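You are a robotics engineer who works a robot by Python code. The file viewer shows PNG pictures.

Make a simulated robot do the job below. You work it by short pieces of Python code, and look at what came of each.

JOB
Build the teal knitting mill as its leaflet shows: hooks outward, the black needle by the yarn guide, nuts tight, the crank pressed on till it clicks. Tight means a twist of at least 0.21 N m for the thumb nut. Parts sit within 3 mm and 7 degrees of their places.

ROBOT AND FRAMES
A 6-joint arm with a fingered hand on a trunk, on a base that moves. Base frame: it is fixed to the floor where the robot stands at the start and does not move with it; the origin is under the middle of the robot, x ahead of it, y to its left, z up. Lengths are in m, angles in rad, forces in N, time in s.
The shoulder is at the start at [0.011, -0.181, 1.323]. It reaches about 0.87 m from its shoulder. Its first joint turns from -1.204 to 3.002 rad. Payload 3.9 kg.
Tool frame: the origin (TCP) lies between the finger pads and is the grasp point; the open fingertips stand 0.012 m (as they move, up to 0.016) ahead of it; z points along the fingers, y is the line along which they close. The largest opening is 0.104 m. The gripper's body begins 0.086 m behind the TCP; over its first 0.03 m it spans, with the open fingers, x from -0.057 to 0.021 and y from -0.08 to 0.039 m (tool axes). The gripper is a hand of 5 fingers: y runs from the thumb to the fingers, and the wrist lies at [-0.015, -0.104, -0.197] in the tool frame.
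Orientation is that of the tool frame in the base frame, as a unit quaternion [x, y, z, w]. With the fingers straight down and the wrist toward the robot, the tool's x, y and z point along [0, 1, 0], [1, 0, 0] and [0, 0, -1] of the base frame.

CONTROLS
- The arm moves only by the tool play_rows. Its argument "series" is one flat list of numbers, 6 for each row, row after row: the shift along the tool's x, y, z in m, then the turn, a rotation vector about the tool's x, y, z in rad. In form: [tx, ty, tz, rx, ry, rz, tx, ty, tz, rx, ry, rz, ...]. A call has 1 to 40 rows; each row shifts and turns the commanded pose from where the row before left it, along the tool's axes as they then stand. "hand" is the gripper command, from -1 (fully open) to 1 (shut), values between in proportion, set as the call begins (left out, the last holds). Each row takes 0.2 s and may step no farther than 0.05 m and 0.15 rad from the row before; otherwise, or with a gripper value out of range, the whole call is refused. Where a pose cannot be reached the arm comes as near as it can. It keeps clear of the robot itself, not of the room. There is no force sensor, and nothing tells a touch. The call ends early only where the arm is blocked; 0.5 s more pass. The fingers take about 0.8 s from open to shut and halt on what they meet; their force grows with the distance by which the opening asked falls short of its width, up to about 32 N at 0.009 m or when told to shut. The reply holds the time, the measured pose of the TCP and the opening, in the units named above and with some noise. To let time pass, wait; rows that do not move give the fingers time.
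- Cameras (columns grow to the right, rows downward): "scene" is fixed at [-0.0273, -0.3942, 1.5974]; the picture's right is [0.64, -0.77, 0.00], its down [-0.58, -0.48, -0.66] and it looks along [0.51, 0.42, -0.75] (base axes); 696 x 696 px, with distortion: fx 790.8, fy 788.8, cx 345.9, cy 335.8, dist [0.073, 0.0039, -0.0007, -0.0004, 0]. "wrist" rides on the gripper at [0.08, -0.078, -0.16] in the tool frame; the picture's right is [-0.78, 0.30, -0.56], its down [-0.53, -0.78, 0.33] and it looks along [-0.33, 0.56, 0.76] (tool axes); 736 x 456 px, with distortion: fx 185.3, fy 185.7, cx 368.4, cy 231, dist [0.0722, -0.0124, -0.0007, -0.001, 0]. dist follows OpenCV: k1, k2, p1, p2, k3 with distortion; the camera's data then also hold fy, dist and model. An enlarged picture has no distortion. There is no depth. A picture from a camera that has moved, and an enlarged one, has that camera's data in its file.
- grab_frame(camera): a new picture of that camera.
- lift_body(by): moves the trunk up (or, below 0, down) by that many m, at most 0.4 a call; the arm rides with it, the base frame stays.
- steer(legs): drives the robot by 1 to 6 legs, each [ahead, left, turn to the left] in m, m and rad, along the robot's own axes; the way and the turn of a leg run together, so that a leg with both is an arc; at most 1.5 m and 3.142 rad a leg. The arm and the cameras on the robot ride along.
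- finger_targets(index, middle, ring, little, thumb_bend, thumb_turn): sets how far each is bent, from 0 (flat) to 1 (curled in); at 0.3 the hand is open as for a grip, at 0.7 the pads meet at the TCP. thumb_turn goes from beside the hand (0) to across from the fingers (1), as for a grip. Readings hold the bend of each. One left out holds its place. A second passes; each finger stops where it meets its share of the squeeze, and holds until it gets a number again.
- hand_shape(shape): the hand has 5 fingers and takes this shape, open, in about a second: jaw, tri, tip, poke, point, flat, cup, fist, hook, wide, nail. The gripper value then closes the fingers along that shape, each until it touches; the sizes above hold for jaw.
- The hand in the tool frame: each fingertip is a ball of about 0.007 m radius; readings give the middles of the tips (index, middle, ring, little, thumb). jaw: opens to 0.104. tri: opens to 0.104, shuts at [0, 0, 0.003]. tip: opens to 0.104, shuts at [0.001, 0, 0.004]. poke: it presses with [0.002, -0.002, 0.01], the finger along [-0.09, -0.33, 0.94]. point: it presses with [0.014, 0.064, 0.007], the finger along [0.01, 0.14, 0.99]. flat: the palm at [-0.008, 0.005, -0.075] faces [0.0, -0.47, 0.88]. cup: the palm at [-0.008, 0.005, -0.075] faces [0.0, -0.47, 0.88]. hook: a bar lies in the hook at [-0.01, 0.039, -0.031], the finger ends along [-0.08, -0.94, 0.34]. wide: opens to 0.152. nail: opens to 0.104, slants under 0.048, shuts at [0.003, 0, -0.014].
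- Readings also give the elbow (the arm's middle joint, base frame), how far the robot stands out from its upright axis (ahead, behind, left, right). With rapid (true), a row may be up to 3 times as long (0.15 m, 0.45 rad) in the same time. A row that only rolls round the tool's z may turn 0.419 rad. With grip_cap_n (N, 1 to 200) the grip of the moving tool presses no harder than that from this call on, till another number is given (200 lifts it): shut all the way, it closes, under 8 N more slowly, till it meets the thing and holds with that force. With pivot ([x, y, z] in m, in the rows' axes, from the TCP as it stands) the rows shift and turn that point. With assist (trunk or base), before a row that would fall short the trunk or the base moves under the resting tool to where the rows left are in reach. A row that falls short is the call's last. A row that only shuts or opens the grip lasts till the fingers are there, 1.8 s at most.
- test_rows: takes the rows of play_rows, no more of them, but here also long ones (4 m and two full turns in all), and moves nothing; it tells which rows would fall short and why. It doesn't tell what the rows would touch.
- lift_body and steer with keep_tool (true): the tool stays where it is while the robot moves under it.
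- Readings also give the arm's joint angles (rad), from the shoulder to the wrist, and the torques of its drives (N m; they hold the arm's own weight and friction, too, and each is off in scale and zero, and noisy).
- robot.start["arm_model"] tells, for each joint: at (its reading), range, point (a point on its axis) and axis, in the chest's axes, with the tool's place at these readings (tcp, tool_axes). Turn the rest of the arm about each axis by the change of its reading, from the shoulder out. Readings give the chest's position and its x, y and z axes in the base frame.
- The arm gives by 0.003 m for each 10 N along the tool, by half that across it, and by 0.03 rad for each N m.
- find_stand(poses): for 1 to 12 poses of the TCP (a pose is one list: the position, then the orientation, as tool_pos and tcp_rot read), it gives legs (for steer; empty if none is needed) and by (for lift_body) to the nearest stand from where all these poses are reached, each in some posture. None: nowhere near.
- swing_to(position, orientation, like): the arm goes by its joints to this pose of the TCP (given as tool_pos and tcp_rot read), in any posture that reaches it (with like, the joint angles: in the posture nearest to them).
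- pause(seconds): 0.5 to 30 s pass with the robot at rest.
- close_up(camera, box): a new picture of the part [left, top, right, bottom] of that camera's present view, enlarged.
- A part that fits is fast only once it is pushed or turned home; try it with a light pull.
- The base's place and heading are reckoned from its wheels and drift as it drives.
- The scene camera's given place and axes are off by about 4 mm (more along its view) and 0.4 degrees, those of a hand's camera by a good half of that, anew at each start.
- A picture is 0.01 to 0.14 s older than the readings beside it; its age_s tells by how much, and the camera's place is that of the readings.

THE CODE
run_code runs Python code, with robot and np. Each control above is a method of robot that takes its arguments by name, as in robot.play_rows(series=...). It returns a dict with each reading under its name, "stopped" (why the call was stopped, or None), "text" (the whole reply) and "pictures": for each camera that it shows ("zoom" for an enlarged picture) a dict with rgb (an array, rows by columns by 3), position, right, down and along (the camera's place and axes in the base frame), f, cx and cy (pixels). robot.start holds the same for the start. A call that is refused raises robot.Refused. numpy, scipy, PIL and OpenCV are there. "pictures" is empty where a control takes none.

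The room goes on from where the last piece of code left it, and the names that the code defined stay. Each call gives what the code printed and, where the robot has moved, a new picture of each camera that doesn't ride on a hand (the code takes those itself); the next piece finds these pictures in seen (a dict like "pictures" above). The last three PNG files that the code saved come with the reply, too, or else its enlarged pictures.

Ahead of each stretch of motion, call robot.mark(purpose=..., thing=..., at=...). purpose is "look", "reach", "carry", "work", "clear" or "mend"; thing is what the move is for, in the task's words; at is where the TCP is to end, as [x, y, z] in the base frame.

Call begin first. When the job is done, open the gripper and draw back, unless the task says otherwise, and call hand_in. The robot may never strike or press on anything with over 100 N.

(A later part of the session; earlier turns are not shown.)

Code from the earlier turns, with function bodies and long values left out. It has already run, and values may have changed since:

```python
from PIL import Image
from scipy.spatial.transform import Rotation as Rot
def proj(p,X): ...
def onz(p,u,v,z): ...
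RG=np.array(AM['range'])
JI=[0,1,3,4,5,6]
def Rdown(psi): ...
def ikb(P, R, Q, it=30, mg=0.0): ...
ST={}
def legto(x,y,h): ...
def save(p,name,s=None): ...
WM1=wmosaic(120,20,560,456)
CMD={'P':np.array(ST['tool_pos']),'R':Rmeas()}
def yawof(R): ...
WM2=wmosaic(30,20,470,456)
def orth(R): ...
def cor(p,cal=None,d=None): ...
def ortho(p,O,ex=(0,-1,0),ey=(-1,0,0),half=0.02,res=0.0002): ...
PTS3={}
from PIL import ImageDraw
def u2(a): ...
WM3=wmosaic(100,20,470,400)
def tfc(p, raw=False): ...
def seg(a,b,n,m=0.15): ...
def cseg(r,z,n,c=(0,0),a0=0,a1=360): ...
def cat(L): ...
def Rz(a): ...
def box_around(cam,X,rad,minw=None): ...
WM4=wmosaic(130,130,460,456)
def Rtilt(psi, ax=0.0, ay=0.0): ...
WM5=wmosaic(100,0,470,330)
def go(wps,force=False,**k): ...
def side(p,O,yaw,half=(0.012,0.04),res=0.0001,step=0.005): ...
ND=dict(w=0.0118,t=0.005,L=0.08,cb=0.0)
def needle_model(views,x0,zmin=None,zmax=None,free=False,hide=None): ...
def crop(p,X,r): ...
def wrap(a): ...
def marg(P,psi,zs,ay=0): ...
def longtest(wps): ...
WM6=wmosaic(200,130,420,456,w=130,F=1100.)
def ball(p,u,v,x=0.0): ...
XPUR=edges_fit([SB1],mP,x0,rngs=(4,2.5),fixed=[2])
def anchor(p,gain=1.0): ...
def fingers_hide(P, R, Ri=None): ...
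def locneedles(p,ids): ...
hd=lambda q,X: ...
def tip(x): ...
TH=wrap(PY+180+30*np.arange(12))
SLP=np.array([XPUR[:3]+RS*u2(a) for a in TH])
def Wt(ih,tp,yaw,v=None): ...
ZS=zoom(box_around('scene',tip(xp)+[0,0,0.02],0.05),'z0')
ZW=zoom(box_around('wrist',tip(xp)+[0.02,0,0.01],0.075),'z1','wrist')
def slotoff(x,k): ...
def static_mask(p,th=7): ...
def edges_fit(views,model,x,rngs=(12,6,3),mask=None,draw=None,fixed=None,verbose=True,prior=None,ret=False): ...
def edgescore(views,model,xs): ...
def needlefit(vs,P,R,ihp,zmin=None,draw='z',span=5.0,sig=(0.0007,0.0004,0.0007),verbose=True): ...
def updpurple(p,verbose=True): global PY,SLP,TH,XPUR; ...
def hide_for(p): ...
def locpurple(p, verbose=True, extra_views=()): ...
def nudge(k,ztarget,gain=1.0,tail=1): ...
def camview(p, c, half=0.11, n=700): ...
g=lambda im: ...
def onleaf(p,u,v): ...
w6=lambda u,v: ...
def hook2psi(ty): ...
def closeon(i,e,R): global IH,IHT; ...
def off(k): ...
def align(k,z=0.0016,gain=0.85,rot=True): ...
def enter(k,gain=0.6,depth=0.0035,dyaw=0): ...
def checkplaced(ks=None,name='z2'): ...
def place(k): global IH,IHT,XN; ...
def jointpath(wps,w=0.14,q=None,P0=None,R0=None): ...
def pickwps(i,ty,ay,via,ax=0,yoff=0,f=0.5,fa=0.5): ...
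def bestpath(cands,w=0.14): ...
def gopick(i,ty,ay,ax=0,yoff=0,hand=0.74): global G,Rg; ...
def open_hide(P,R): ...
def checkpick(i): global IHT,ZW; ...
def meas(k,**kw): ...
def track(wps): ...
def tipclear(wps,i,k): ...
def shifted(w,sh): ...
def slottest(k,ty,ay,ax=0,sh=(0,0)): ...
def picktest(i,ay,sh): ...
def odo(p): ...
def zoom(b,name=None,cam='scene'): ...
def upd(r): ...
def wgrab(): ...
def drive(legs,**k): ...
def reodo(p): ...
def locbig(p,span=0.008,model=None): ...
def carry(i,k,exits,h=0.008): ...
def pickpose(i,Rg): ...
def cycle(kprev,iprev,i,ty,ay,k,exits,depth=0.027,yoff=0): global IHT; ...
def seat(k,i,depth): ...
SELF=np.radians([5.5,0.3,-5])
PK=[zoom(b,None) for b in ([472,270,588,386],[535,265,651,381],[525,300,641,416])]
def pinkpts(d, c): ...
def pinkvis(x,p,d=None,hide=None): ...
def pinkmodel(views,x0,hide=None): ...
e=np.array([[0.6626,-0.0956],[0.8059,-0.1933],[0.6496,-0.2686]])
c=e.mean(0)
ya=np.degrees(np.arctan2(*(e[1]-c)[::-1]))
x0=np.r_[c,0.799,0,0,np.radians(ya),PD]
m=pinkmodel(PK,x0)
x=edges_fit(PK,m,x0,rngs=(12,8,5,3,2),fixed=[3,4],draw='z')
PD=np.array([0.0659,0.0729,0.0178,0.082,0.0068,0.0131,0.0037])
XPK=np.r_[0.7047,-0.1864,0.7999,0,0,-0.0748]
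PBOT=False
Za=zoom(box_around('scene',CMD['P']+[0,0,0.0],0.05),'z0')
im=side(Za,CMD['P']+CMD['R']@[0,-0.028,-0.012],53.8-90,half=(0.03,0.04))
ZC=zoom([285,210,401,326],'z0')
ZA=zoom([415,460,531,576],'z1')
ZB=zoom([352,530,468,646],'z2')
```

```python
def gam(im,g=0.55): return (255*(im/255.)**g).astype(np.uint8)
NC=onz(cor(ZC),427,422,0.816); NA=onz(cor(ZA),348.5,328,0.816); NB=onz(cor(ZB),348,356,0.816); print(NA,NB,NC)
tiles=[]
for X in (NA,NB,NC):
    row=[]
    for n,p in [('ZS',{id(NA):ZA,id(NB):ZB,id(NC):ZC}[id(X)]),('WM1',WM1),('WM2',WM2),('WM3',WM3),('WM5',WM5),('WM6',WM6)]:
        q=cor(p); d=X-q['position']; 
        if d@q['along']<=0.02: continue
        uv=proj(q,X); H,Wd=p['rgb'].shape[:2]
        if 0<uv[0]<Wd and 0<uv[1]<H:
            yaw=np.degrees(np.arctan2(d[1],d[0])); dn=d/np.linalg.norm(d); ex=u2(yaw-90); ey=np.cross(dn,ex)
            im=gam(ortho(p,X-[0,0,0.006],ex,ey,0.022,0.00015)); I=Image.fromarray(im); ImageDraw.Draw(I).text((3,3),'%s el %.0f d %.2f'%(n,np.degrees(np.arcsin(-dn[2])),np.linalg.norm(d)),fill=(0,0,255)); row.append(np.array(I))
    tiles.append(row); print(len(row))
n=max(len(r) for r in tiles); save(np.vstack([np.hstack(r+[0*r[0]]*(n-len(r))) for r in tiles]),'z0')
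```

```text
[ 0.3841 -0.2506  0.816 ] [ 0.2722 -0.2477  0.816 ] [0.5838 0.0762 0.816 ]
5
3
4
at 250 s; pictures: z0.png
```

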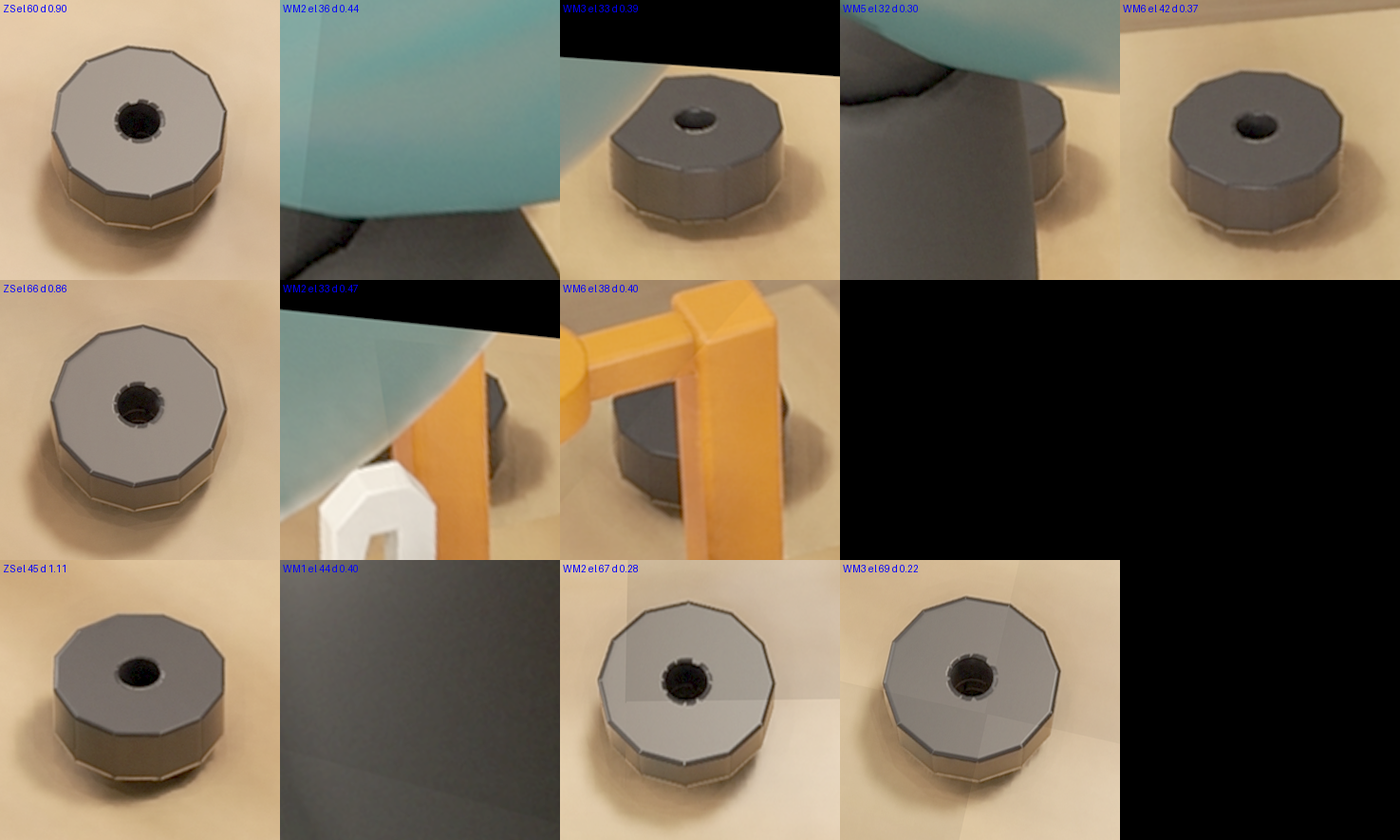

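```python
NUD=np.array([0.0138,0.0105,0.0033])   # circumradius, body height, hole radius
def nutpts(d):
    r,h,rh=d; V=[r*u2(15+30*k) for k in range(13)]
    return cat([seg(V[k],V[k+1],6) for k in range(12)]+[seg(V[k]-[0,0,h],V[k+1]-[0,0,h],6) for k in range(12)]+[cseg(rh,0,24)])
def nutmodel(views,x0,hide=None,hole=True):
    V={}
    for p in views:
        q=cor(p); R=Rot.from_rotvec(x0[3:6]).as_matrix(); c=R.T@(q['position']-x0[:3]); X,T=nutpts(NUD); n=np.c_[T[:,1],-T[:,0]]; D=c-X
        f=(n*D[:,:2]).sum(1)/np.linalg.norm(D[:,:2],axis=1); i=np.arange(len(X)); v=(i<72)|((i>=144)&hole)|((i<144)&(f>0.15))
        if hide is not None: v&=~hide(q,x0[:3]+X@R.T)
        V[id(p['rgb'])]=v
    def m(x,p):
        X,T=nutpts(x[6:] if len(x)>6 else NUD); v=V[id(p['rgb'])]; return X[v],T[v]
    return m
def search(views,m,x0,dx=0.002,dz=0.0,yaws=(0,),st=0.0004):
    g=np.arange(-dx,dx+1e-6,st); gz=np.arange(-dz,dz+1e-6,st); R0=Rot.from_rotvec(x0[3:6])
    xs=np.array([np.r_[x0[:3]+[a,b,c],(Rot.from_rotvec([0,0,np.radians(y)])*R0).as_rotvec(),x0[6:]] for a in g for b in g for c in gz for y in yaws])
    _L=ND['L']; ND['L']=10; s=np.concatenate([edgescore(views,m,xs[i:i+5000]) for i in range(0,len(xs),5000)]); ND['L']=_L; return xs[s.argmax()]
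XNUT={}
for n,X,vs in (('C',NC,[ZC,crop(WM2,NC,160),crop(WM3,NC,160)]),('A',NA,[ZA,crop(WM6,NA,120)]),('B',NB,[ZB])):
    x0=np.r_[X+[0.0006,0.0005,-0.001],0,0,0]; m=nutmodel(vs,x0); x=search(vs,m,x0,0.0012,0.0012 if n!='B' else 0,range(-15,15,3))
    m=nutmodel(vs,x); x=edges_fit(vs,m,np.r_[x,NUD],rngs=(5,3,2),fixed=[3,4] if n!='B' else [2,3,4]); XNUT[n]=x[:6]
q=cor(ZC); print('hub',[onz(q,161,186,z).round(4) for z in (0.816,0.82)],'handle top',[onz(q,296,175,z).round(4) for z in (0.84,0.845)])
tiles=[]
X=np.array([0.595,0.155,0.815])
for n,p in [('ZS',ZC),('WM2',WM2),('WM3',WM3),('WM4',WM4),('WM5',WM5),('WM6',WM6)]:
    q=cor(p); d=X-q['position']
    if d@q['along']<=0.02: continue
    uv=proj(q,X); H,Wd=p['rgb'].shape[:2]
    if 0<uv[0]<Wd and 0<uv[1]<H:
        yaw=np.degrees(np.arctan2(d[1],d[0])); dn=d/np.linalg.norm(d); ex=u2(yaw-90); ey=np.cross(dn,ex)
        im=gam(ortho(p,X,ex,ey,0.045,0.0002),0.7); I=Image.fromarray(im); ImageDraw.Draw(I).text((3,3),'%s el %.0f d %.2f az %.0f'%(n,np.degrees(np.arcsin(-dn[2])),np.linalg.norm(d),yaw),fill=(0,0,255)); tiles.append(np.array(I))
save(np.hstack(tiles),'z0')
```

```text
pos [0.5862 0.0782 0.8129] yaw 7.23 tilt(x,y) [0. 0.] [0.0138 0.0106 0.0034] ['107/126 med 0.24', '97/123 med 0.34', '96/126 med 0.58']
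pos [ 0.3852 -0.2499  0.8139] yaw 13.82 tilt(x,y) [0. 0.] [0.0138 0.0099 0.0034] ['92/126 med 0.40', '107/126 med 0.53']
pos [ 0.2728 -0.2471  0.815 ] yaw 9.73 tilt(x,y) [0. 0.] [0.0137 0.0108 0.0036] ['93/132 med 0.30']
hub [array([0.6053, 0.1775, 0.816 ]), array([0.602 , 0.1745, 0.82  ])] handle top [array([0.6093, 0.1375, 0.84  ]), array([0.605 , 0.1339, 0.845 ])]
at 250 s; pictures: z0.png
```

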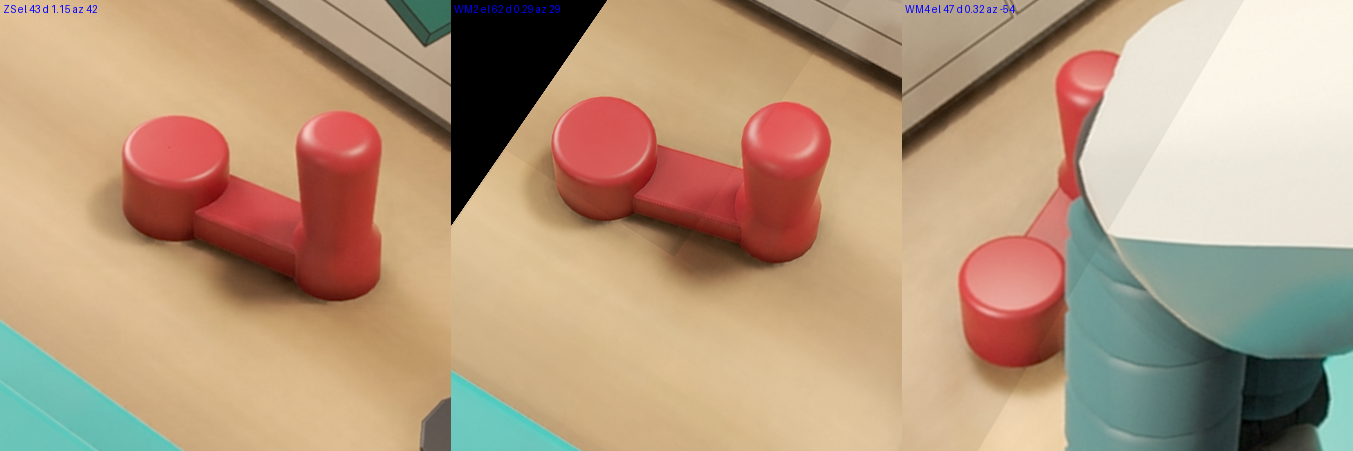

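```python
bx,by,bh=ST['robot x, y, heading']; cR0=orth(np.array(ST['chest axes']).T); cp0=np.array(ST['chest position'])
relR=Rz(-np.degrees(bh))@cR0; relp=Rz(-np.degrees(bh))@(cp0-[bx,by,0]); print(relp)
def ikstand(s,poses,dz=0):
    cR=Rz(s[2])@relR; cp=Rz(s[2])@relp+[s[0],s[1],dz]
    P=np.array([cR.T@(np.array(p)-cp) for p,R in poses]); Rr=np.array([cR.T@R for p,R in poses])
    a=np.radians([wrap(yawof(R)) for R in Rr]); seed=np.c_[0.1+0*a,0.3+0*a,1.6+0*a,np.clip(a/1.4,-1,1),-1.3+0*a,-a*0.9]
    Q,e=ikb(P,Rr,seed,it=40); mg=np.minimum(Q-RG[JI,0],RG[JI,1]-Q).min(1); return np.where(e<1e-3,mg,-1),Q
def yawrange(s,X,dz=0,mgn=0.05):
    ys=np.arange(-180,181,10); mg,Q=ikstand(s,[(X,Rdown(np.radians(y))) for y in ys],dz); return ''.join('#' if m>mgn else '.' for m in mg)
print(' '*8+''.join('%-6d'%y for y in range(-180,181,60)))
TG={'stud1':PTS3['stud1'],'stud2':PTS3['stud2'],'stud3':PTS3['stud3'],'sock':[0.33,0.2815,0.9],'shaft':PTS3['shaft'],'nutA':XNUT['A'][:3],'nutB':XNUT['B'][:3],'nutC':XNUT['C'][:3],'guide':[0.3127,-0.18,0.885],'crank':[0.604,0.177,0.81],'pink':[0.755,-0.19,0.817]}
for s in [(0,0.22,25),(-0.03,0.2,35),(-0.05,0.25,15),(-0.02,0.1,45)]:
    print(s)
    for n,X in TG.items(): print('%-8s'%n+yawrange(s,X))
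```

```text
[-0.0292 -0.0049  1.3225]
        -180  -120  -60   0     60    120   180   
(0, 0.22, 25)
stud1   ............................###......
stud2   .....#..########################...#.
stud3   ....................###########......
sock    ..........................###........
shaft   .........#######################.....
nutA    ....########...........#.###########.
nutB    ................................####.
nutC    ......########################.......
guide   .....................................
crank   .........####################........
pink    .....................................
(-0.03, 0.2, 35)
stud1   ........................########.....
stud2   .........#########################...
stud3   ...........######################....
sock    ........................#######......
shaft   ..........#######################....
nutA    #......#.................#.##########
nutB    .....................................
nutC    ......########################.......
guide   .....................................
crank   .........####################........
pink    .....................................
(-0.05, 0.25, 15)
stud1   ............................###......
stud2   ..........###.################.......
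stud3   ...................###########.......
sock    ..........................##.........
shaft   .......########################......
nutA    ..########################...........
nutB    ..###########.........#.###########..
nutC    ...........##############............
guide   ........####...............######....
crank   .............############............
pink    .....................................
(-0.02, 0.1, 45)
stud1   ........................##########...
stud2   ........###########################..
stud3   ...........#.......##############....
sock    .........................#######.....
shaft   ...........#######################...
nutA    .....................................
nutB    .....................................
nutC    .....############################....
guide   .....................................
crank   ..........####################.......
pink    ..............#####..................
at 250 s; pictures: none, as the robot has not moved
```

```python
import time
t0=time.time()
def ikmany(S,poses,dz=0,it=30):
    S=np.array(S,float); n=len(S); k=len(poses); Rs=Rot.from_rotvec(np.c_[0*S[:,:2],np.radians(S[:,2])]).as_matrix()
    cR=Rs@relR; cp=Rs@relp+np.c_[S[:,:2],dz+0*S[:,0]]
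    Pw=np.array([p for p,R in poses],float); Rw=np.array([R for p,R in poses])
    P=np.einsum('nji,nkj->nki',cR,Pw[None]-cp[:,None]).reshape(-1,3); Rr=np.einsum('nji,kjl->nkil',cR,Rw).reshape(-1,3,3)
    a=np.arctan2(Rr[:,1,1],Rr[:,0,1]); seed=np.c_[0.1+0*a,0.3+0*a,1.6+0*a,np.clip(a/1.4,-1,1),-1.3+0*a,-a*0.9]
    Q,e=ikb(P,Rr,seed,it=it); mg=np.minimum(Q-RG[JI,0],RG[JI,1]-Q).min(1); return np.where(e<1e-3,mg,-1).reshape(n,k),Q.reshape(n,k,6)
SG=np.array([(x,y,h) for x in (-0.2,-0.15,-0.1,-0.05,0) for y in np.arange(0.0,0.66,0.05) for h in range(-30,61,10)])
def Rd(y): return Rdown(np.radians(y))
grp={}
for d in (15,45,75,105):
    for k in (-1,0):
        a=-4.29+d+120*k; grp['pick%d'%round(a)]=[(XPK[:3]+0.0695*u2(a)+[0,0,z],Rd(a)) for z in (0.017,0.07)]
        b=-3.07+d+120*k; grp['place%d'%round(b)]=[(np.r_[0.4333,0.276,0]+0.0695*u2(b)+[0,0,z],Rd(b)) for z in (0.885,0.95)]
grp['s1']=[(PTS3['stud1'],Rd(y)) for y in (-20,27,75)]
grp['s2p']=[(PTS3['stud2'],Rd(y)) for y in (40,87,130)]
grp['s2m']=[(PTS3['stud2'],Rd(y)) for y in (-45,-93,-135)]
grp['s3']=[(PTS3['stud3'],Rd(y)) for y in (-80,-33,15)]
for n in 'ABC':
    for y in (-80,-30,20,70): grp['nut%s%d'%(n,y)]=[(XNUT[n][:3]+[0,0,z],Rd(y)) for z in (0,0.05)]
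for y in (-101.4,78.6): grp['gd%d'%y]=[([0.3127,-0.18,z],Rd(y)) for z in (0.885,0.93)]
for y in (-93,87): grp['sock%d'%y]=[([0.3304,0.2815,z],Rd(y)) for z in (0.895,0.93)]
for y in (-40,5,50): grp['cr%d'%y]=[([0.604,0.177,0.812],Rd(y)),(PTS3['shaft'],Rd(y-8))]
allp=[p for g in grp.values() for p in g]; MG,QQ=ikmany(SG,allp); OK={}; i=0
for n,g in grp.items(): OK[n]=MG[:,i:i+len(g)].min(1); i+=len(g)
print(time.time()-t0)
for n in OK: print(n,(OK[n]>0.05).sum(),end='; ')
def anyof(pre): return np.max([OK[n] for n in OK if n.startswith(pre)],0)
pk=np.max([np.minimum(OK['pick%d'%round(-4.29+d+120*k)],OK['place%d'%round(-3.07+d+120*j)]) for d in (15,45,75,105) for k in (-1,0) for j in (-1,0)],0)
F=dict(pink=pk,pick=anyof('pick'),place=anyof('place'),s1=OK['s1'],s2=anyof('s2'),s3=OK['s3'],A=anyof('nutA'),B=anyof('nutB'),C=anyof('nutC'),gd=anyof('gd'),sock=anyof('sock'),cr=anyof('cr'))
sc=np.sum([F[n]>0.04 for n in F],0); print()
for j in np.argsort(-sc)[:25]: print(SG[j],sc[j],'missing',[n for n in F if F[n][j]<=0.04])
print('pink both:',[(tuple(SG[j].round(2).tolist()),round(pk[j],2)) for j in np.argsort(-pk)[:15]])
```

```text
17.887031316757202
pick-109 2; place-108 50; pick11 8; place12 292; pick-79 6; place-78 155; pick41 3; place42 290; pick-49 7; place-48 259; pick71 0; place72 290; pick-19 8; place-18 292; pick101 0; place102 227; s1 197; s2p 79; s2m 15; s3 168; nutA-80 208; nutA-30 208; nutA20 151; nutA70 100; nutB-80 239; nutB-30 211; nutB20 162; nutB70 129; nutC-80 126; nutC-30 224; nutC20 195; nutC70 103; gd-101 154; gd78 120; sock-93 50; sock87 238; cr-40 155; cr5 160; cr50 102; 
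[0.   0.55 0.  ] 8 missing ['pink', 'pick', 'A', 'B']
[0.  0.5 0. ] 8 missing ['pink', 'pick', 's1', 'A']
[0.   0.45 0.  ] 8 missing ['pink', 'pick', 's1', 's2']
[ 0.   0.1 60. ] 8 missing ['s3', 'A', 'B', 'gd']
[ 0.  0. 40.] 8 missing ['s1', 's3', 'gd', 'sock']
[-0.05  0.4  20.  ] 8 missing ['pink', 'pick', 's1', 'B']
[-0.15  0.35 30.  ] 8 missing ['pink', 'pick', 's2', 'B']
[-0.05  0.   60.  ] 8 missing ['s3', 'A', 'B', 'gd']
[-0.05  0.45 20.  ] 8 missing ['pink', 'pick', 'B', 'gd']
[-0.1  0.4 20. ] 7 missing ['pink', 'pick', 's2', 'B', 'gd']
[ 0.  0. 50.] 7 missing ['s1', 's3', 'A', 'gd', 'sock']
[-0.05  0.3  20.  ] 7 missing ['pink', 'pick', 's1', 'B', 'gd']
[ 0.   0.1 50. ] 7 missing ['s1', 's3', 'A', 'B', 'gd']
[ 0.   0.4 10. ] 7 missing ['pink', 'pick', 's1', 's2', 'B']
[-0.1  0.4 10. ] 7 missing ['pink', 'pick', 's1', 's2', 'cr']
[-0.15  0.4  30.  ] 7 missing ['pink', 'pick', 's2', 'B', 'gd']
[ 0.    0.15 60.  ] 7 missing ['s3', 'A', 'B', 'gd', 'sock']
[ 0.  0. 60.] 7 missing ['s1', 's3', 'A', 'B', 'gd']
[-0.05  0.45  0.  ] 7 missing ['pink', 'pick', 's1', 's2', 'A']
[-0.15  0.25 30.  ] 7 missing ['pink', 'pick', 's2', 'B', 'gd']
[-0.05  0.4   0.  ] 7 missing ['pink', 'pick', 's1', 's2', 'sock']
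[-0.05  0.4  10.  ] 7 missing ['pink', 'pick', 's1', 's2', 'B']
[-0.05  0.35 20.  ] 7 missing ['pink', 'pick', 's1', 'B', 'gd']
[-0.05  0.35 10.  ] 7 missing ['pink', 'pick', 's1', 's2', 'B']
[-0.1   0.25 20.  ] 7 missing ['pink', 'pick', 's1', 's2', 'B']
pink both: [((0.0, 0.1, 50.0), np.float64(0.42)), ((0.0, 0.0, 60.0), np.float64(0.4)), ((0.0, 0.1, 60.0), np.float64(0.37)), ((0.0, 0.05, 60.0), np.float64(0.34)), ((0.0, 0.05, 50.0), np.float64(0.31)), ((0.0, 0.0, 50.0), np.float64(0.27)), ((-0.05, 0.0, 60.0), np.float64(0.27)), ((0.0, 0.15, 60.0), np.float64(0.21)), ((0.0, 0.05, 40.0), np.float64(0.14)), ((0.0, 0.0, 40.0), np.float64(0.08)), ((0.0, 0.5, 10.0), np.float64(-1.0)), ((0.0, 0.5, 20.0), np.float64(-1.0)), ((0.0, 0.5, 30.0), np.float64(-1.0)), ((0.0, 0.5, 40.0), np.float64(-1.0)), ((0.0, 0.5, 50.0), np.float64(-1.0))]
at 250 s; pictures: none, as the robot has not moved
```

```python
t0=time.time()
def evalg(SG,grp,dz=0):
    allp=[p for g in grp.values() for p in g]; MG,QQ=ikmany(SG,allp,dz); OK={}; i=0
    for n,g in grp.items(): OK[n]=MG[:,i:i+len(g)].min(1); i+=len(g)
    return OK
g2={n:g for n,g in grp.items() if n[:2] in('s1','s2','s3','nu','gd','so','cr')}
g2['s1b']=[(PTS3['stud1'],Rd(y)) for y in (0,40,78)]
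g2['s2b']=[(PTS3['stud2'],Rd(y)) for y in (37,80,115)]
g2['s2c']=[(PTS3['stud2'],Rd(y)) for y in (-42,-80,-120)]
SG2=np.array([(x,y,h) for x in np.arange(-0.2,0.011,0.03) for y in np.arange(0.2,0.6,0.03) for h in range(-5,31,5)])
O2_=evalg(SG2,g2); 
def anyo(O,pre): return np.max([O[n] for n in O if n.startswith(pre)],0)
F=dict(s1=anyo(O2_,'s1'),s2=anyo(O2_,'s2'),s3=O2_['s3'],A=anyo(O2_,'nutA'),B=anyo(O2_,'nutB'),C=anyo(O2_,'nutC'),g=np.maximum(np.minimum(O2_['gd-101'],O2_['sock-93']),np.minimum(O2_['gd78'],O2_['sock87'])),cr=anyo(O2_,'cr'))
sc=np.sum([np.clip(F[n],-0.0,0.1)*10 for n in F],0)
for j in np.argsort(-sc)[:16]: print(SG2[j].round(2),sc[j].round(2),{n:float(F[n][j].round(2)) for n in F if F[n][j]<0.1},[n for n in O2_ if O2_[n][j]>0.03 and n[:3]!='nut'])
print(time.time()-t0)
```

```text
[-0.05  0.41 20.  ] 6.92 {'s1': 0.09, 'B': -1.0} ['s2p', 's2m', 's3', 'gd78', 'sock87', 'cr-40', 'cr5', 'cr50', 's1b', 's2b', 's2c']
[-0.02  0.53  5.  ] 6.92 {'A': -1.0, 'g': 0.09} ['s1', 's3', 'gd-101', 'sock-93', 'sock87', 'cr-40', 'cr5', 's1b', 's2c']
[-0.02  0.53  0.  ] 6.85 {'A': -1.0, 'g': 0.09} ['s3', 'gd-101', 'sock-93', 'sock87', 'cr-40', 'cr5', 's1b', 's2c']
[-0.02  0.5   5.  ] 6.66 {'s1': 0.09, 'A': -1.0, 'g': 0.07} ['s3', 'gd-101', 'sock-93', 'sock87', 'cr-40', 'cr5', 's1b', 's2c']
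[0.01 0.53 0.  ] 6.39 {'s1': 0.09, 'A': -1.0, 'g': 0.05} ['s2m', 's3', 'gd-101', 'sock-93', 'sock87', 'cr-40', 'cr5', 's1b', 's2b', 's2c']
[0.01 0.41 5.  ] 6.35 {'s1': -1.0, 's2': 0.09, 'B': 0.05} ['s2p', 's2m', 's3', 'gd78', 'sock87', 'cr-40', 'cr5', 'cr50', 's2b', 's2c']
[0.01 0.47 0.  ] 6.0 {'s1': -1.0, 'g': -1.0} ['s2m', 's3', 'gd-101', 'sock87', 'cr-40', 'cr5', 'cr50', 's2b', 's2c']
[0.01 0.56 0.  ] 6.0 {'A': -1.0, 'B': -1.0} ['s1', 's2m', 's3', 'gd-101', 'sock-93', 'sock87', 'cr-40', 'cr5', 's1b', 's2c']
[-0.08  0.38 10.  ] 6.0 {'s1': -1.0, 's2': -1.0} ['s3', 'gd-101', 'gd78', 'sock87', 'cr-40', 'cr5']
[-0.05  0.53 10.  ] 6.0 {'A': -1.0, 'g': -1.0} ['s1', 's3', 'gd-101', 'sock87', 'cr-40', 'cr5', 's1b', 's2c']
[-0.05  0.5   5.  ] 6.0 {'s2': -1.0, 'A': -1.0} ['s3', 'gd-101', 'sock-93', 'sock87', 'cr-40', 'cr5', 's1b']
[0.01 0.53 5.  ] 6.0 {'A': -1.0, 'g': -1.0} ['s1', 's2p', 's2m', 's3', 'sock-93', 'sock87', 'cr-40', 'cr5', 's1b', 's2b', 's2c']
[-0.08  0.44 20.  ] 6.0 {'B': -1.0, 'g': -1.0} ['s1', 's3', 'sock87', 'cr-40', 'cr5', 's1b', 's2c']
[-0.05  0.47 10.  ] 6.0 {'A': -1.0, 'g': -1.0} ['s3', 'sock-93', 'sock87', 'cr-40', 'cr5', 's1b', 's2c']
[-0.05  0.44 20.  ] 6.0 {'B': -1.0, 'g': -1.0} ['s1', 's2p', 's2m', 's3', 'sock87', 'cr-40', 'cr5', 'cr50', 's1b', 's2b', 's2c']
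[-0.05  0.32 15.  ] 6.0 {'s1': -1.0, 'g': -1.0} ['s3', 'sock87', 'cr-40', 'cr5', 'cr50', 's2b']
16.961166620254517
at 250 s; pictures: none, as the robot has not moved
```

```python
t0=time.time()
g1={n:g for n,g in grp.items() if n[:4] in('pick','plac','nutB','nutA','nutC','s2p','s3')}
SG1=np.array([(x,y,h) for x in (-0.04,-0.02,0.0,0.02) for y in np.arange(-0.12,0.25,0.04) for h in range(15,61,5)])
for dz in (0,-0.08):
    O1=evalg(SG1,g1,dz)
    pairs=[('pick%d'%round(-4.29+d+120*k),'place%d'%round(-3.07+d+120*j)) for d in (15,45,75,105) for k in (-1,0) for j in (-1,0)]
    PKm=np.array([np.minimum(O1[a],O1[b]) for a,b in pairs]); pk=PKm.max(0)
    sc=np.minimum(pk,np.maximum(anyo(O1,'nutB'),anyo(O1,'nutA'))*2)
    print('dz',dz)
    for j in np.argsort(-sc)[:10]: print(SG1[j].round(2),sc[j].round(2),[(pairs[i][0][4:],pairs[i][1][5:],float(PKm[i,j].round(2))) for i in np.argsort(-PKm[:,j])[:4] if PKm[i,j]>0.1],{n:float(O1[n][j].round(2)) for n in O1 if O1[n][j]>0.05 and n[:4] in('nutB','nutA','s2p','s3')})
print(time.time()-t0)
q=lambda R:Rot.from_matrix(R).as_quat().tolist()
print(robot.find_stand(poses=[list(map(float,p))+q(R) for p,R in grp['pick-49']+grp['place72']])['text'])
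```

```text
dz 0
[-0.04 -0.12 55.  ] 0.32 [('-19', '102', 0.32), ('-49', '72', 0.26), ('11', '12', 0.24), ('-19', '-18', 0.22)] {'nutA-30': 0.23, 'nutB-30': 0.16}
[-0.02 -0.12 55.  ] 0.29 [('-19', '102', 0.29), ('-49', '72', 0.25), ('41', '42', 0.22), ('-79', '42', 0.22)] {'nutA-30': 0.21, 'nutB-30': 0.15}
[ 0.02 -0.08 60.  ] 0.25 [('-19', '102', 0.34), ('101', '102', 0.34), ('71', '72', 0.29), ('-49', '72', 0.29)] {'s2p': 0.42, 'nutB-80': 0.13}
[ 0.   -0.12 55.  ] 0.25 [('-19', '102', 0.25), ('-49', '72', 0.21), ('71', '72', 0.21), ('41', '42', 0.18)] {'nutA-30': 0.19, 'nutB-30': 0.11}
[ 0.02 -0.08 55.  ] 0.24 [('-19', '102', 0.24), ('101', '102', 0.24), ('71', '72', 0.19), ('-49', '72', 0.19)] {'s2p': 0.32, 'nutB-80': 0.13}
[ 0.02 -0.04 55.  ] 0.24 [('-19', '102', 0.28), ('101', '102', 0.28), ('71', '72', 0.23), ('-49', '72', 0.23)] {'s2p': 0.37, 'nutB-80': 0.12}
[-0.02 -0.08 50.  ] 0.23 [('-19', '102', 0.23), ('-49', '72', 0.19), ('41', '42', 0.16), ('-79', '42', 0.16)] {'nutA-30': 0.16, 'nutB-30': 0.08}
[ 0.   -0.04 55.  ] 0.23 [('-19', '102', 0.33), ('-49', '72', 0.28), ('71', '72', 0.28), ('41', '42', 0.24)] {'s2p': 0.41, 'nutB-80': 0.11}
[-0.02 -0.04 50.  ] 0.23 [('-19', '102', 0.27), ('-49', '72', 0.23), ('41', '42', 0.19), ('-79', '42', 0.19)] {'nutA-80': 0.11, 'nutB-80': 0.06}
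[ 0.02 -0.12 60.  ] 0.23 [('-19', '102', 0.3), ('101', '102', 0.3), ('71', '72', 0.26), ('-49', '72', 0.26)] {'s2p': 0.37, 'nutA-30': 0.11, 'nutB-80': 0.08}
dz -0.08
[-0.04 -0.12 45.  ] 0.09 [('-19', '102', 0.14), ('-49', '72', 0.11)] {}
[-0.04 -0.12 40.  ] 0.06 [] {'nutA-30': 0.11}
[-0.02 -0.12 45.  ] 0.04 [('-19', '102', 0.1)] {}
[-0.02 -0.12 40.  ] 0.03 [] {'nutA-30': 0.08}
[-0.02 -0.08 40.  ] 0.01 [] {}
[-0.04 -0.08 35.  ] 0.01 [] {'nutA-30': 0.11}
[ 0.02 -0.12 50.  ] 0.0 [('-19', '102', 0.1), ('101', '102', 0.1)] {'s2p': 0.17}
[ 0.   -0.12 45.  ] 0.0 [] {}
[-0.04  0.04 20.  ] -1.0 [] {'nutA-30': 0.19}
[-0.04  0.04 30.  ] -1.0 [] {}
12.18634581565857
legs: [[0.0, -0.45, 0.0], [0.0, 0.0, 0.524]]
by: -0.1
at 250 s; pictures: scene
```

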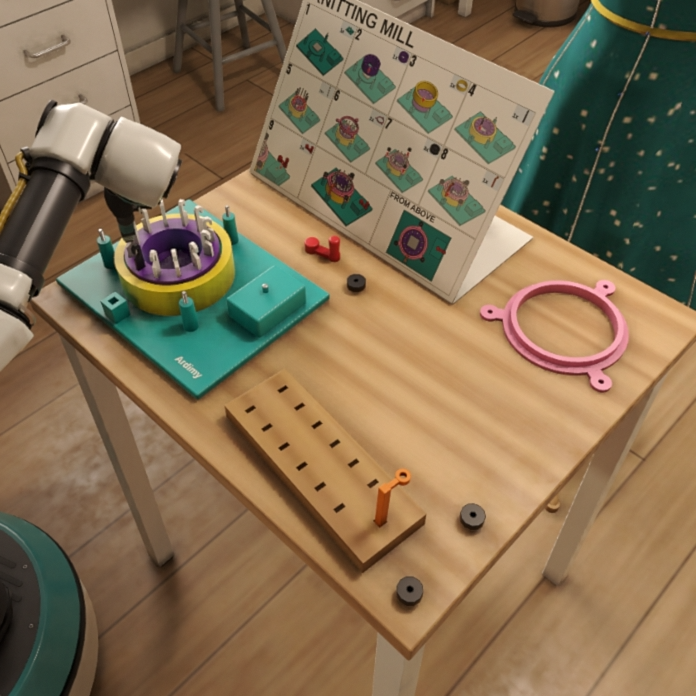

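```python
ALP=-4.29-15; GP=XPK[:3]+0.0695*u2(ALP)+[0,0,0.0172]; print(GP)
SG1=np.array([(x,y,h) for x in (-0.02,0.0,0.02) for y in np.arange(-0.04,0.25,0.04) for h in range(25,56,5)])
MG,QQ=ikmany(SG1,[(GP,Rd(ALP)),(GP+[-0.02,0,0.12],Rd(ALP))])
for j in np.argsort(-MG.min(1))[:40]:
    if MG[j].min()>0.05: print(SG1[j].round(2),MG[j].round(2),QQ[j,0].round(2))
def astand(s,P,R):
    # pose P,R seen from stand s, expressed as the equivalent pose at the present stand
    bx,by,bh=ST['robot x, y, heading']; M=Rz(np.degrees(bh)-s[2]); return M@(np.array(P,float)-[s[0],s[1],0])+[bx,by,0],M@R
def standtest(s,wps): return longtest([astand(s,P,R) for P,R in wps])
```

```text
[ 0.7703 -0.2094  0.8171]
[ 0.02  0.   45.  ] [0.91 0.92] [ 0.18  0.74  0.95  0.21 -0.85  0.98]
[ 0.   -0.04 50.  ] [0.86 0.92] [ 0.19  0.76  0.89  0.21 -0.85  1.04]
[ 0.02  0.   40.  ] [0.81 0.8 ] [ 0.36  0.63  0.85  0.11 -0.84  0.86]
[ 0.02  0.04 40.  ] [0.78 0.89] [ 0.33  0.69  0.82  0.21 -0.79  0.82]
[ 0.02 -0.04 45.  ] [0.92 0.78] [ 0.25  0.67  0.95  0.12 -0.9   1.  ]
[ 0.   -0.04 45.  ] [0.75 0.79] [ 0.38  0.65  0.78  0.1  -0.83  0.92]
[ 0.  0. 45.] [0.74 0.89] [ 0.33  0.71  0.77  0.2  -0.79  0.88]
[ 0.02 -0.04 40.  ] [0.81 0.72] [ 0.41  0.56  0.85  0.02 -0.88  0.9 ]
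[ 0.02  0.08 40.  ] [0.72 1.01] [ 0.31  0.75  0.76  0.31 -0.73  0.74]
[ 0.    0.04 45.  ] [0.69 0.97] [ 0.3   0.77  0.73  0.29 -0.73  0.82]
[ 0.02  0.   35.  ] [0.68 0.76] [ 0.52  0.53  0.71  0.02 -0.8   0.78]
[ 0.02 -0.04 35.  ] [0.67 0.72] [ 0.55  0.46  0.71 -0.07 -0.83  0.83]
[ 0.02 -0.04 50.  ] [1.01 0.67] [ 0.07  0.78  1.05  0.22 -0.89  1.13]
[-0.02 -0.04 50.  ] [0.66 0.89] [ 0.35  0.73  0.69  0.19 -0.78  0.93]
[ 0.02  0.04 35.  ] [0.65 0.82] [ 0.5   0.59  0.68  0.11 -0.76  0.72]
[-0.02  0.   50.  ] [0.63 0.9 ] [ 0.31  0.79  0.66  0.29 -0.72  0.88]
[ 0.02  0.12 40.  ] [0.61 0.91] [ 0.34  0.79  0.64  0.41 -0.66  0.62]
[ 0.   -0.04 40.  ] [0.6  0.76] [ 0.55  0.55  0.64 -0.   -0.79  0.84]
[ 0.  0. 40.] [0.59 0.82] [ 0.51  0.61  0.63  0.09 -0.75  0.79]
[ 0.02  0.08 35.  ] [0.58 0.89] [ 0.51  0.64  0.61  0.2  -0.7   0.63]
[ 0.    0.04 40.  ] [0.54 0.89] [ 0.5   0.67  0.58  0.18 -0.7   0.71]
[-0.02  0.04 50.  ] [0.55 0.5 ] [ 0.3   0.83  0.59  0.39 -0.66  0.79]
[ 0.02  0.   30.  ] [0.5  0.77] [ 0.68  0.43  0.53 -0.09 -0.73  0.73]
[ 0.02 -0.04 30.  ] [0.49 0.75] [ 0.7   0.36  0.52 -0.18 -0.75  0.79]
[-0.02 -0.04 45.  ] [0.49 0.82] [ 0.56  0.63  0.52  0.07 -0.72  0.84]
[ 0.02  0.04 30.  ] [0.46 0.81] [ 0.68  0.49  0.49  0.   -0.68  0.65]
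[-0.02  0.   45.  ] [0.45 0.89] [ 0.53  0.69  0.49  0.16 -0.68  0.77]
[ 0.02  0.04 45.  ] [0.88 0.42] [ 0.13  0.8   0.92  0.31 -0.78  0.95]
[ 0.    0.08 40.  ] [0.41 0.98] [ 0.55  0.71  0.44  0.28 -0.62  0.59]
[ 0.02  0.12 35.  ] [0.41 0.98] [ 0.58  0.69  0.44  0.3  -0.61  0.49]
[ 0.   -0.04 35.  ] [0.38 0.77] [ 0.73  0.45  0.41 -0.13 -0.69  0.8 ]
[ 0.  0. 35.] [0.36 0.8 ] [ 0.71  0.51  0.4  -0.04 -0.66  0.73]
[ 0.02  0.08 30.  ] [0.31 0.86] [ 0.74  0.54  0.35  0.08 -0.6   0.54]
[-0.02  0.04 45.  ] [0.31 0.99] [ 0.59  0.73  0.34  0.25 -0.59  0.64]
[ 0.    0.08 45.  ] [0.6  0.29] [ 0.3   0.82  0.64  0.4  -0.66  0.72]
[ 0.02  0.16 40.  ] [0.25 0.79] [ 0.56  0.82  0.29  0.54 -0.52  0.31]
[ 0.    0.04 35.  ] [0.17 0.85] [ 0.8   0.56  0.2   0.03 -0.54  0.62]
at 250 s; pictures: none, as the robot has not moved
```

```python
SP=(0.0,0.03,43.)
Pk,Rk=astand(SP,GP+[-0.035,-0.025,0.125],Rd(ALP)); print(Pk,yawof(Rk))
print(standtest(SP,[(GP+[-0.2,0.2,0.15],Rd(40)),(GP+[-0.035,-0.025,0.125],Rd(ALP)),(GP+[0,0,0.03],Rd(ALP)),(GP,Rtilt(ALP,-3)),(GP+[0,0,0.12],Rtilt(ALP,3))]))
P=CMD['P']; c=[]
for mid in ([0.44,0.20,0.96],[0.42,0.15,0.96],[0.46,0.22,0.96]):
    for ym in (30,15,0):
        c.append([(P+[0,0,0.012],None,0.012),(P+[0.008,-0.004,0.036],None,0.025),(np.array(mid),Rd(ym),0.045),(Pk,Rk,0.045)])
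wps=bestpath(c); print([(w[0],None if w[1] is None else round(yawof(w[1]))) for w in wps])
robot.mark(purpose='reach',thing='pink ring',at=GP.tolist())
go(wps,w=0.14)
out=checkplaced()
```

```text
[ 0.4042 -0.0978  0.9421] -47.59775208888893
would fall short: row 1, 2, 3 (row 1: the arm can't take that pose from this posture; short by 0.021 m and 0.122 rad; another posture of the arm reaches the last pose; with assist the robot looks for a place from which the rows are in reach)
[(array([0.3899, 0.3037, 0.9294]), None), (array([0.3979, 0.2997, 0.9534]), None), (array([0.46, 0.22, 0.96]), 15), (array([ 0.4042, -0.0978,  0.9421]), -48)]
t 254.4 pos [0.4032, -0.0972, 0.9437] dP mm [-1.   0.6  1.6] dR deg [-0.02 -0.26  0.03] yaw -47.6 w 0.0144 stop None chest z 1.3223
proud (mm, fit) {0: (40.9, 0.73), 6: (41.0, 0.83), 5: (54.6, 0.21), 4: (37.0, 0.34), 3: (55.6, 0.17), 2: (66.8, 0.32), 1: (41.3, 0.16), 7: (41.3, 0.73), 8: (40.7, 0.93), 9: (41.1, 0.87), 10: (41.4, 0.79), 11: (41.1, 0.62)} cyl [0.4325 0.2759] -3.23
at 254 s; pictures: scene, z2.png
```

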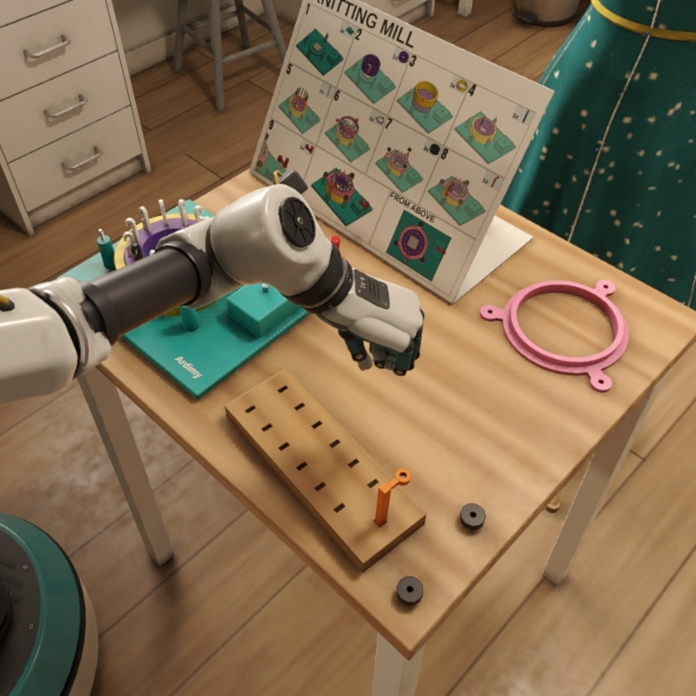

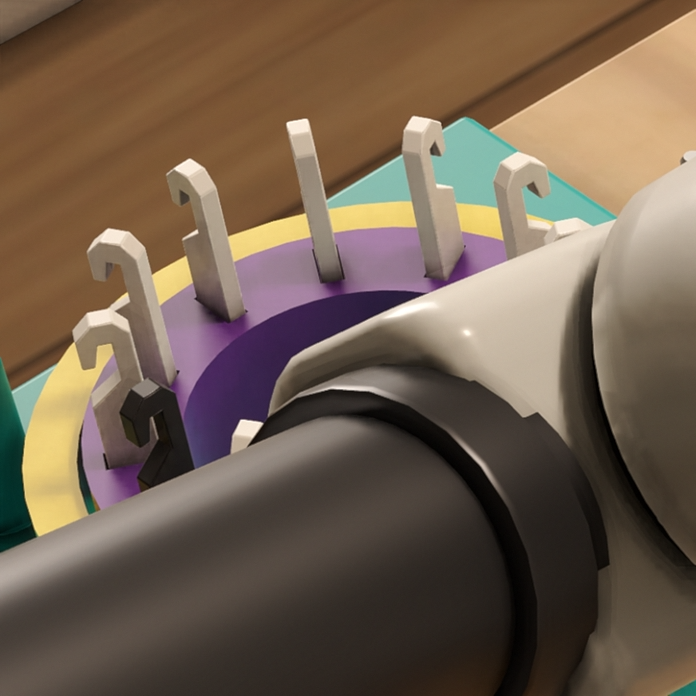

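```python
k=1; x0=np.r_[SLP[k]+[0,0,0.0408],0,0,np.radians(TH[k])]; m=needle_model([Za],x0,zmin=XPUR[2]+0.012)
xs=np.array([x0+[0,0,dz,0,0,0] for dz in np.arange(-0.004,0.03,0.0004)]); print('needle 1 proud',(xs[edgescore([Za],m,xs).argmax()][2]-XPUR[2])*1e3)
print(ST['joint angles'])
t=standtest(SP,[(GP+[0,0,0.03],Rd(ALP)),(GP,Rtilt(ALP,-3)),(GP+[0,0,0.12],Rtilt(ALP,3))]); print(t)
print(legto(SP[0],SP[1],np.radians(SP[2])))
```

```text
needle 1 proud 40.79999999999995
[-0.346, 1.286, 0.0, 1.477, 0.632, -0.927, 1.34]
every row is in reach
[-0.116850883173959, -0.458789820404061, 0.49406347778941445]
at 254 s; pictures: scene
```

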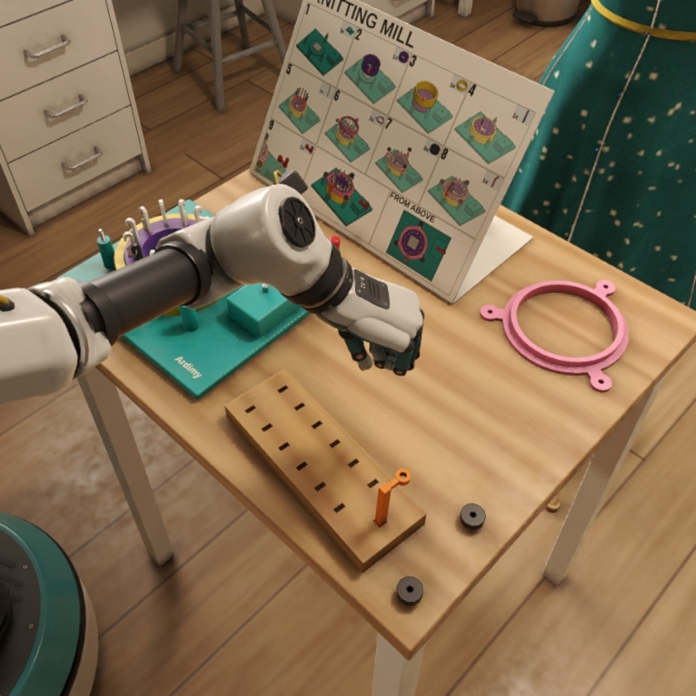

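```python
robot.mark(purpose='reach',thing='pink ring',at=GP.tolist())
drive([legto(SP[0],SP[1],np.radians(SP[2]))])
r=upd(robot.hand_shape(shape='tri')); print(ST['fingertips'],ST['joint angles'])
Wp=wgrab(); save(Wp,'z0')
Zp=zoom(box_around('wrist',XPK[:3],0.11),'z1','wrist')
```

```text
cam-tool [ 0.404  -0.0969  0.9424] minus cmd mm [-0.3  0.9  0.3] deg [ 0.03 -0.4   0.02]
stopped None base [-0.0059  0.0438  0.7474]
t 258.8 pos [0.7281, -0.2293, 0.9444] dP mm [0.2 1.4 1.9] dR deg [ 0.34 -0.29  0.13] yaw -19.7 w 0.0144 stop None chest z 1.3224
[[0.0083, 0.0583, 0.0039], [-0.0092, 0.0528, 0.0039], [-0.0249, -0.0073, -0.056], [-0.0374, -0.008, -0.0622], [-0.0001, -0.0578, 0.0021]] [-0.349, 1.288, 0.0, 1.477, 0.634, -0.925, 1.344]
cam-tool [ 0.7287 -0.2296  0.942 ] minus cmd mm [ 0.8  1.2 -0.6] deg [ 0.41 -0.46  0.06]
at 260 s; pictures: scene, z0.png, z1.png
```

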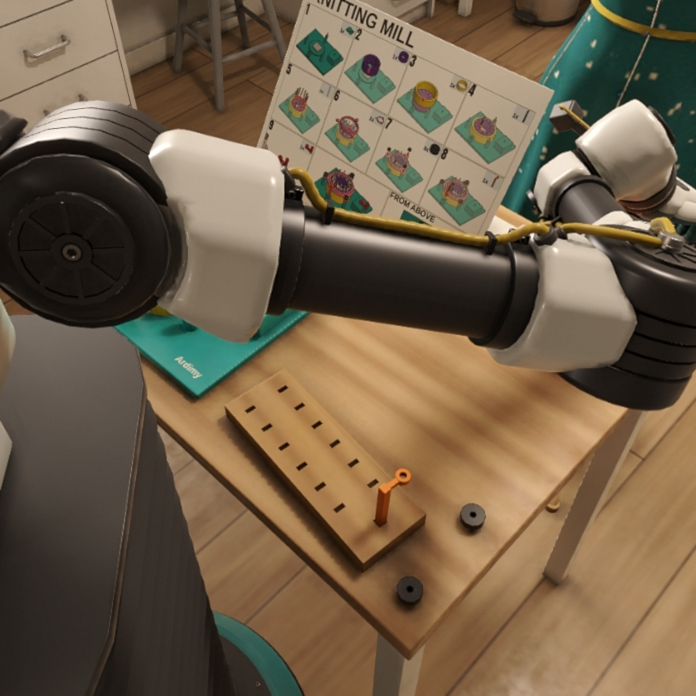

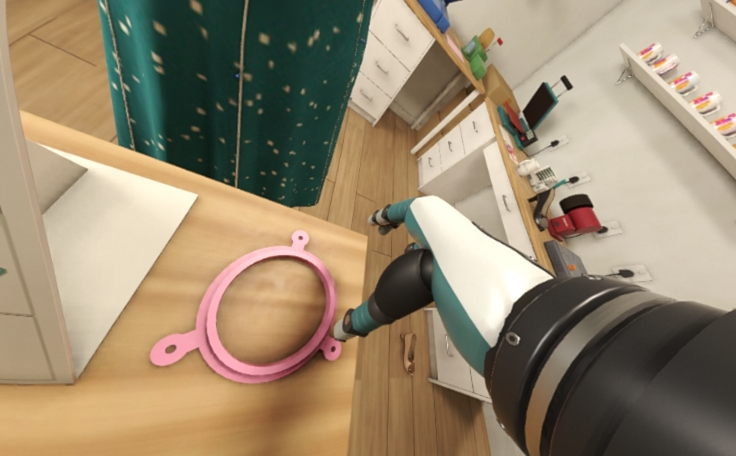

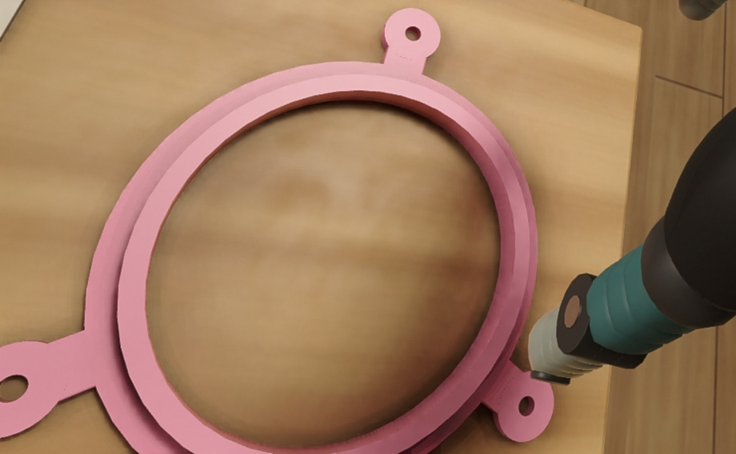

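```python
m=pinkmodel([Zp],XPK); x=search([Zp],m,XPK,0.014,0,(-1,0,1),st=0.001); print(x)
m=pinkmodel([Zp],x); x=edges_fit([Zp],m,x,rngs=(8,5,3,2),draw='z'); print((x-XPK)*1e3)
x=edges_fit([Zp],m,x,rngs=(3,2),prior=lambda x:x[3:5]/0.002); print((x-XPK)*1e3)
def regto(p,x,X0):
    # correction of view p that maps the fitted pose x onto the known pose X0
    Rw=Rot.from_rotvec(X0[3:6])*Rot.from_rotvec(x[3:6]).inv(); C=cor(p)['position']; p['d']=np.r_[X0[:3]+Rw.apply(C-x[:3])-C,Rw.as_rotvec()]; print('view correction',(p['d']*1e3).round(1)); return p
regto(Zp,x,XPK)
```

```text
[ 0.6987 -0.1824  0.7999  0.      0.     -0.0923]
pos [ 0.6987 -0.1827  0.7984] yaw -4.83 tilt(x,y) [0.11 0.03] [] ['358/374 med 0.24']
[-5.9739  3.7319 -1.5296 -0.536   1.9646 -9.4723]
pos [ 0.6987 -0.1827  0.7984] yaw -4.82 tilt(x,y) [0.04 0.02] [] ['358/374 med 0.24']
[-5.9775  3.7275 -1.5391 -0.2969  0.7394 -9.3868]
view correction [ 5.2 -4.   1.5  0.3 -0.7  9.4]
at 260 s; pictures: z0.png
```

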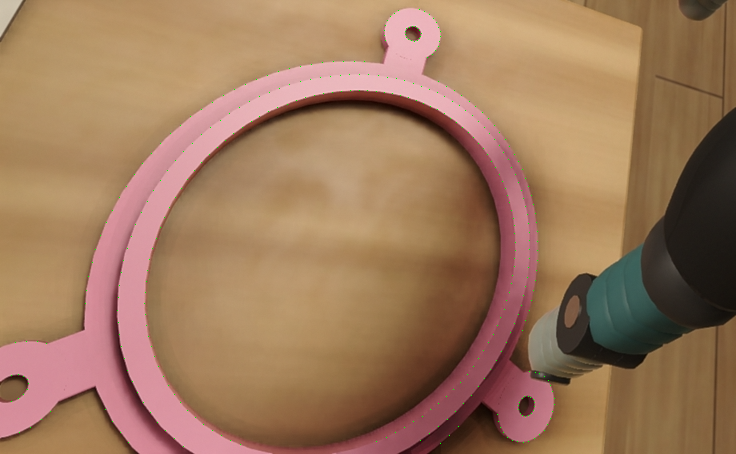

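```python
reodo(Zp)
RG_=Rtilt(ALP,-3); GP=XPK[:3]+0.0695*u2(ALP)+[0,0,0.0171]
go([(GP+[-0.004,-0.002,0.05],RG_,0.04),(GP+[0,0,0.016],RG_,0.02)],hand=0.56)
print(ST['fingertips'],ST['joint angles'])
def pinkhide(P,R):
    h0=fingers_hide(P,R); return h0
def measring(x0,name='z',scene=False,rad=0.105,span=0.003):
    global ZW,ZS
    ZW=zoom(box_around('wrist',x0[:3]+0.03*(CMD['R']@[0.3,0.6,0]),rad),None,'wrist'); vs=[ZW]; P,R=tfc(ZW); h=pinkhide(P,R)
    m=pinkmodel(vs,x0,h); x=search(vs,m,x0,span,0.001,(0,),st=0.0005) if span else x0
    m=pinkmodel(vs,x,h); x=edges_fit(vs,m,x,rngs=(8,5,3,2),draw=name); return x
x=measring(XPK); P,R=tfc(ZW)
tp=np.array(ST['fingertips'])[[0,1,4]]; Rr=Rot.from_rotvec(x[3:6]).as_matrix(); L=(P+tp@R.T-x[:3])@Rr
print('tips r',np.linalg.norm(L[:,:2],axis=1),'ang',np.degrees(np.arctan2(L[:,1],L[:,0])),'z',L[:,2]); print('tool-cmd',(P-CMD['P'])*1e3,(x-XPK)*1e3)
```

```text
odometry fix {'th': np.float64(0.6196480789056681), 't': array([ 0.0031, -0.009 ,  0.    ])}
t 264.5 pos [0.7709, -0.2089, 0.8353] dP mm [0.6 0.5 2.3] dR deg [ 0.23 -0.25  0.29] yaw -19.0 w 0.0229 stop None chest z 1.3222
[[0.0085, 0.0183, 0.0042], [-0.0087, 0.019, 0.0038], [-0.0246, -0.0078, -0.0547], [-0.036, -0.0077, -0.0614], [0.0004, -0.0191, 0.0031]] [0.236, 0.754, 0.0, 0.911, 0.192, -0.798, 0.934]
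pos [ 0.7045 -0.1861  0.8003] yaw -4.41 tilt(x,y) [0.14 0.22] [] ['208/208 med 0.23']
tips r [0.0887 0.089  0.0507] ang [ -7.8148 -18.9346 -11.7373] z [0.0311 0.0315 0.03  ]
tool-cmd [0.7512 2.6396 1.4066] [-0.1532  0.2818  0.3646 -3.8838  2.2369 -2.0917]
at 265 s; pictures: scene, z0.png
```

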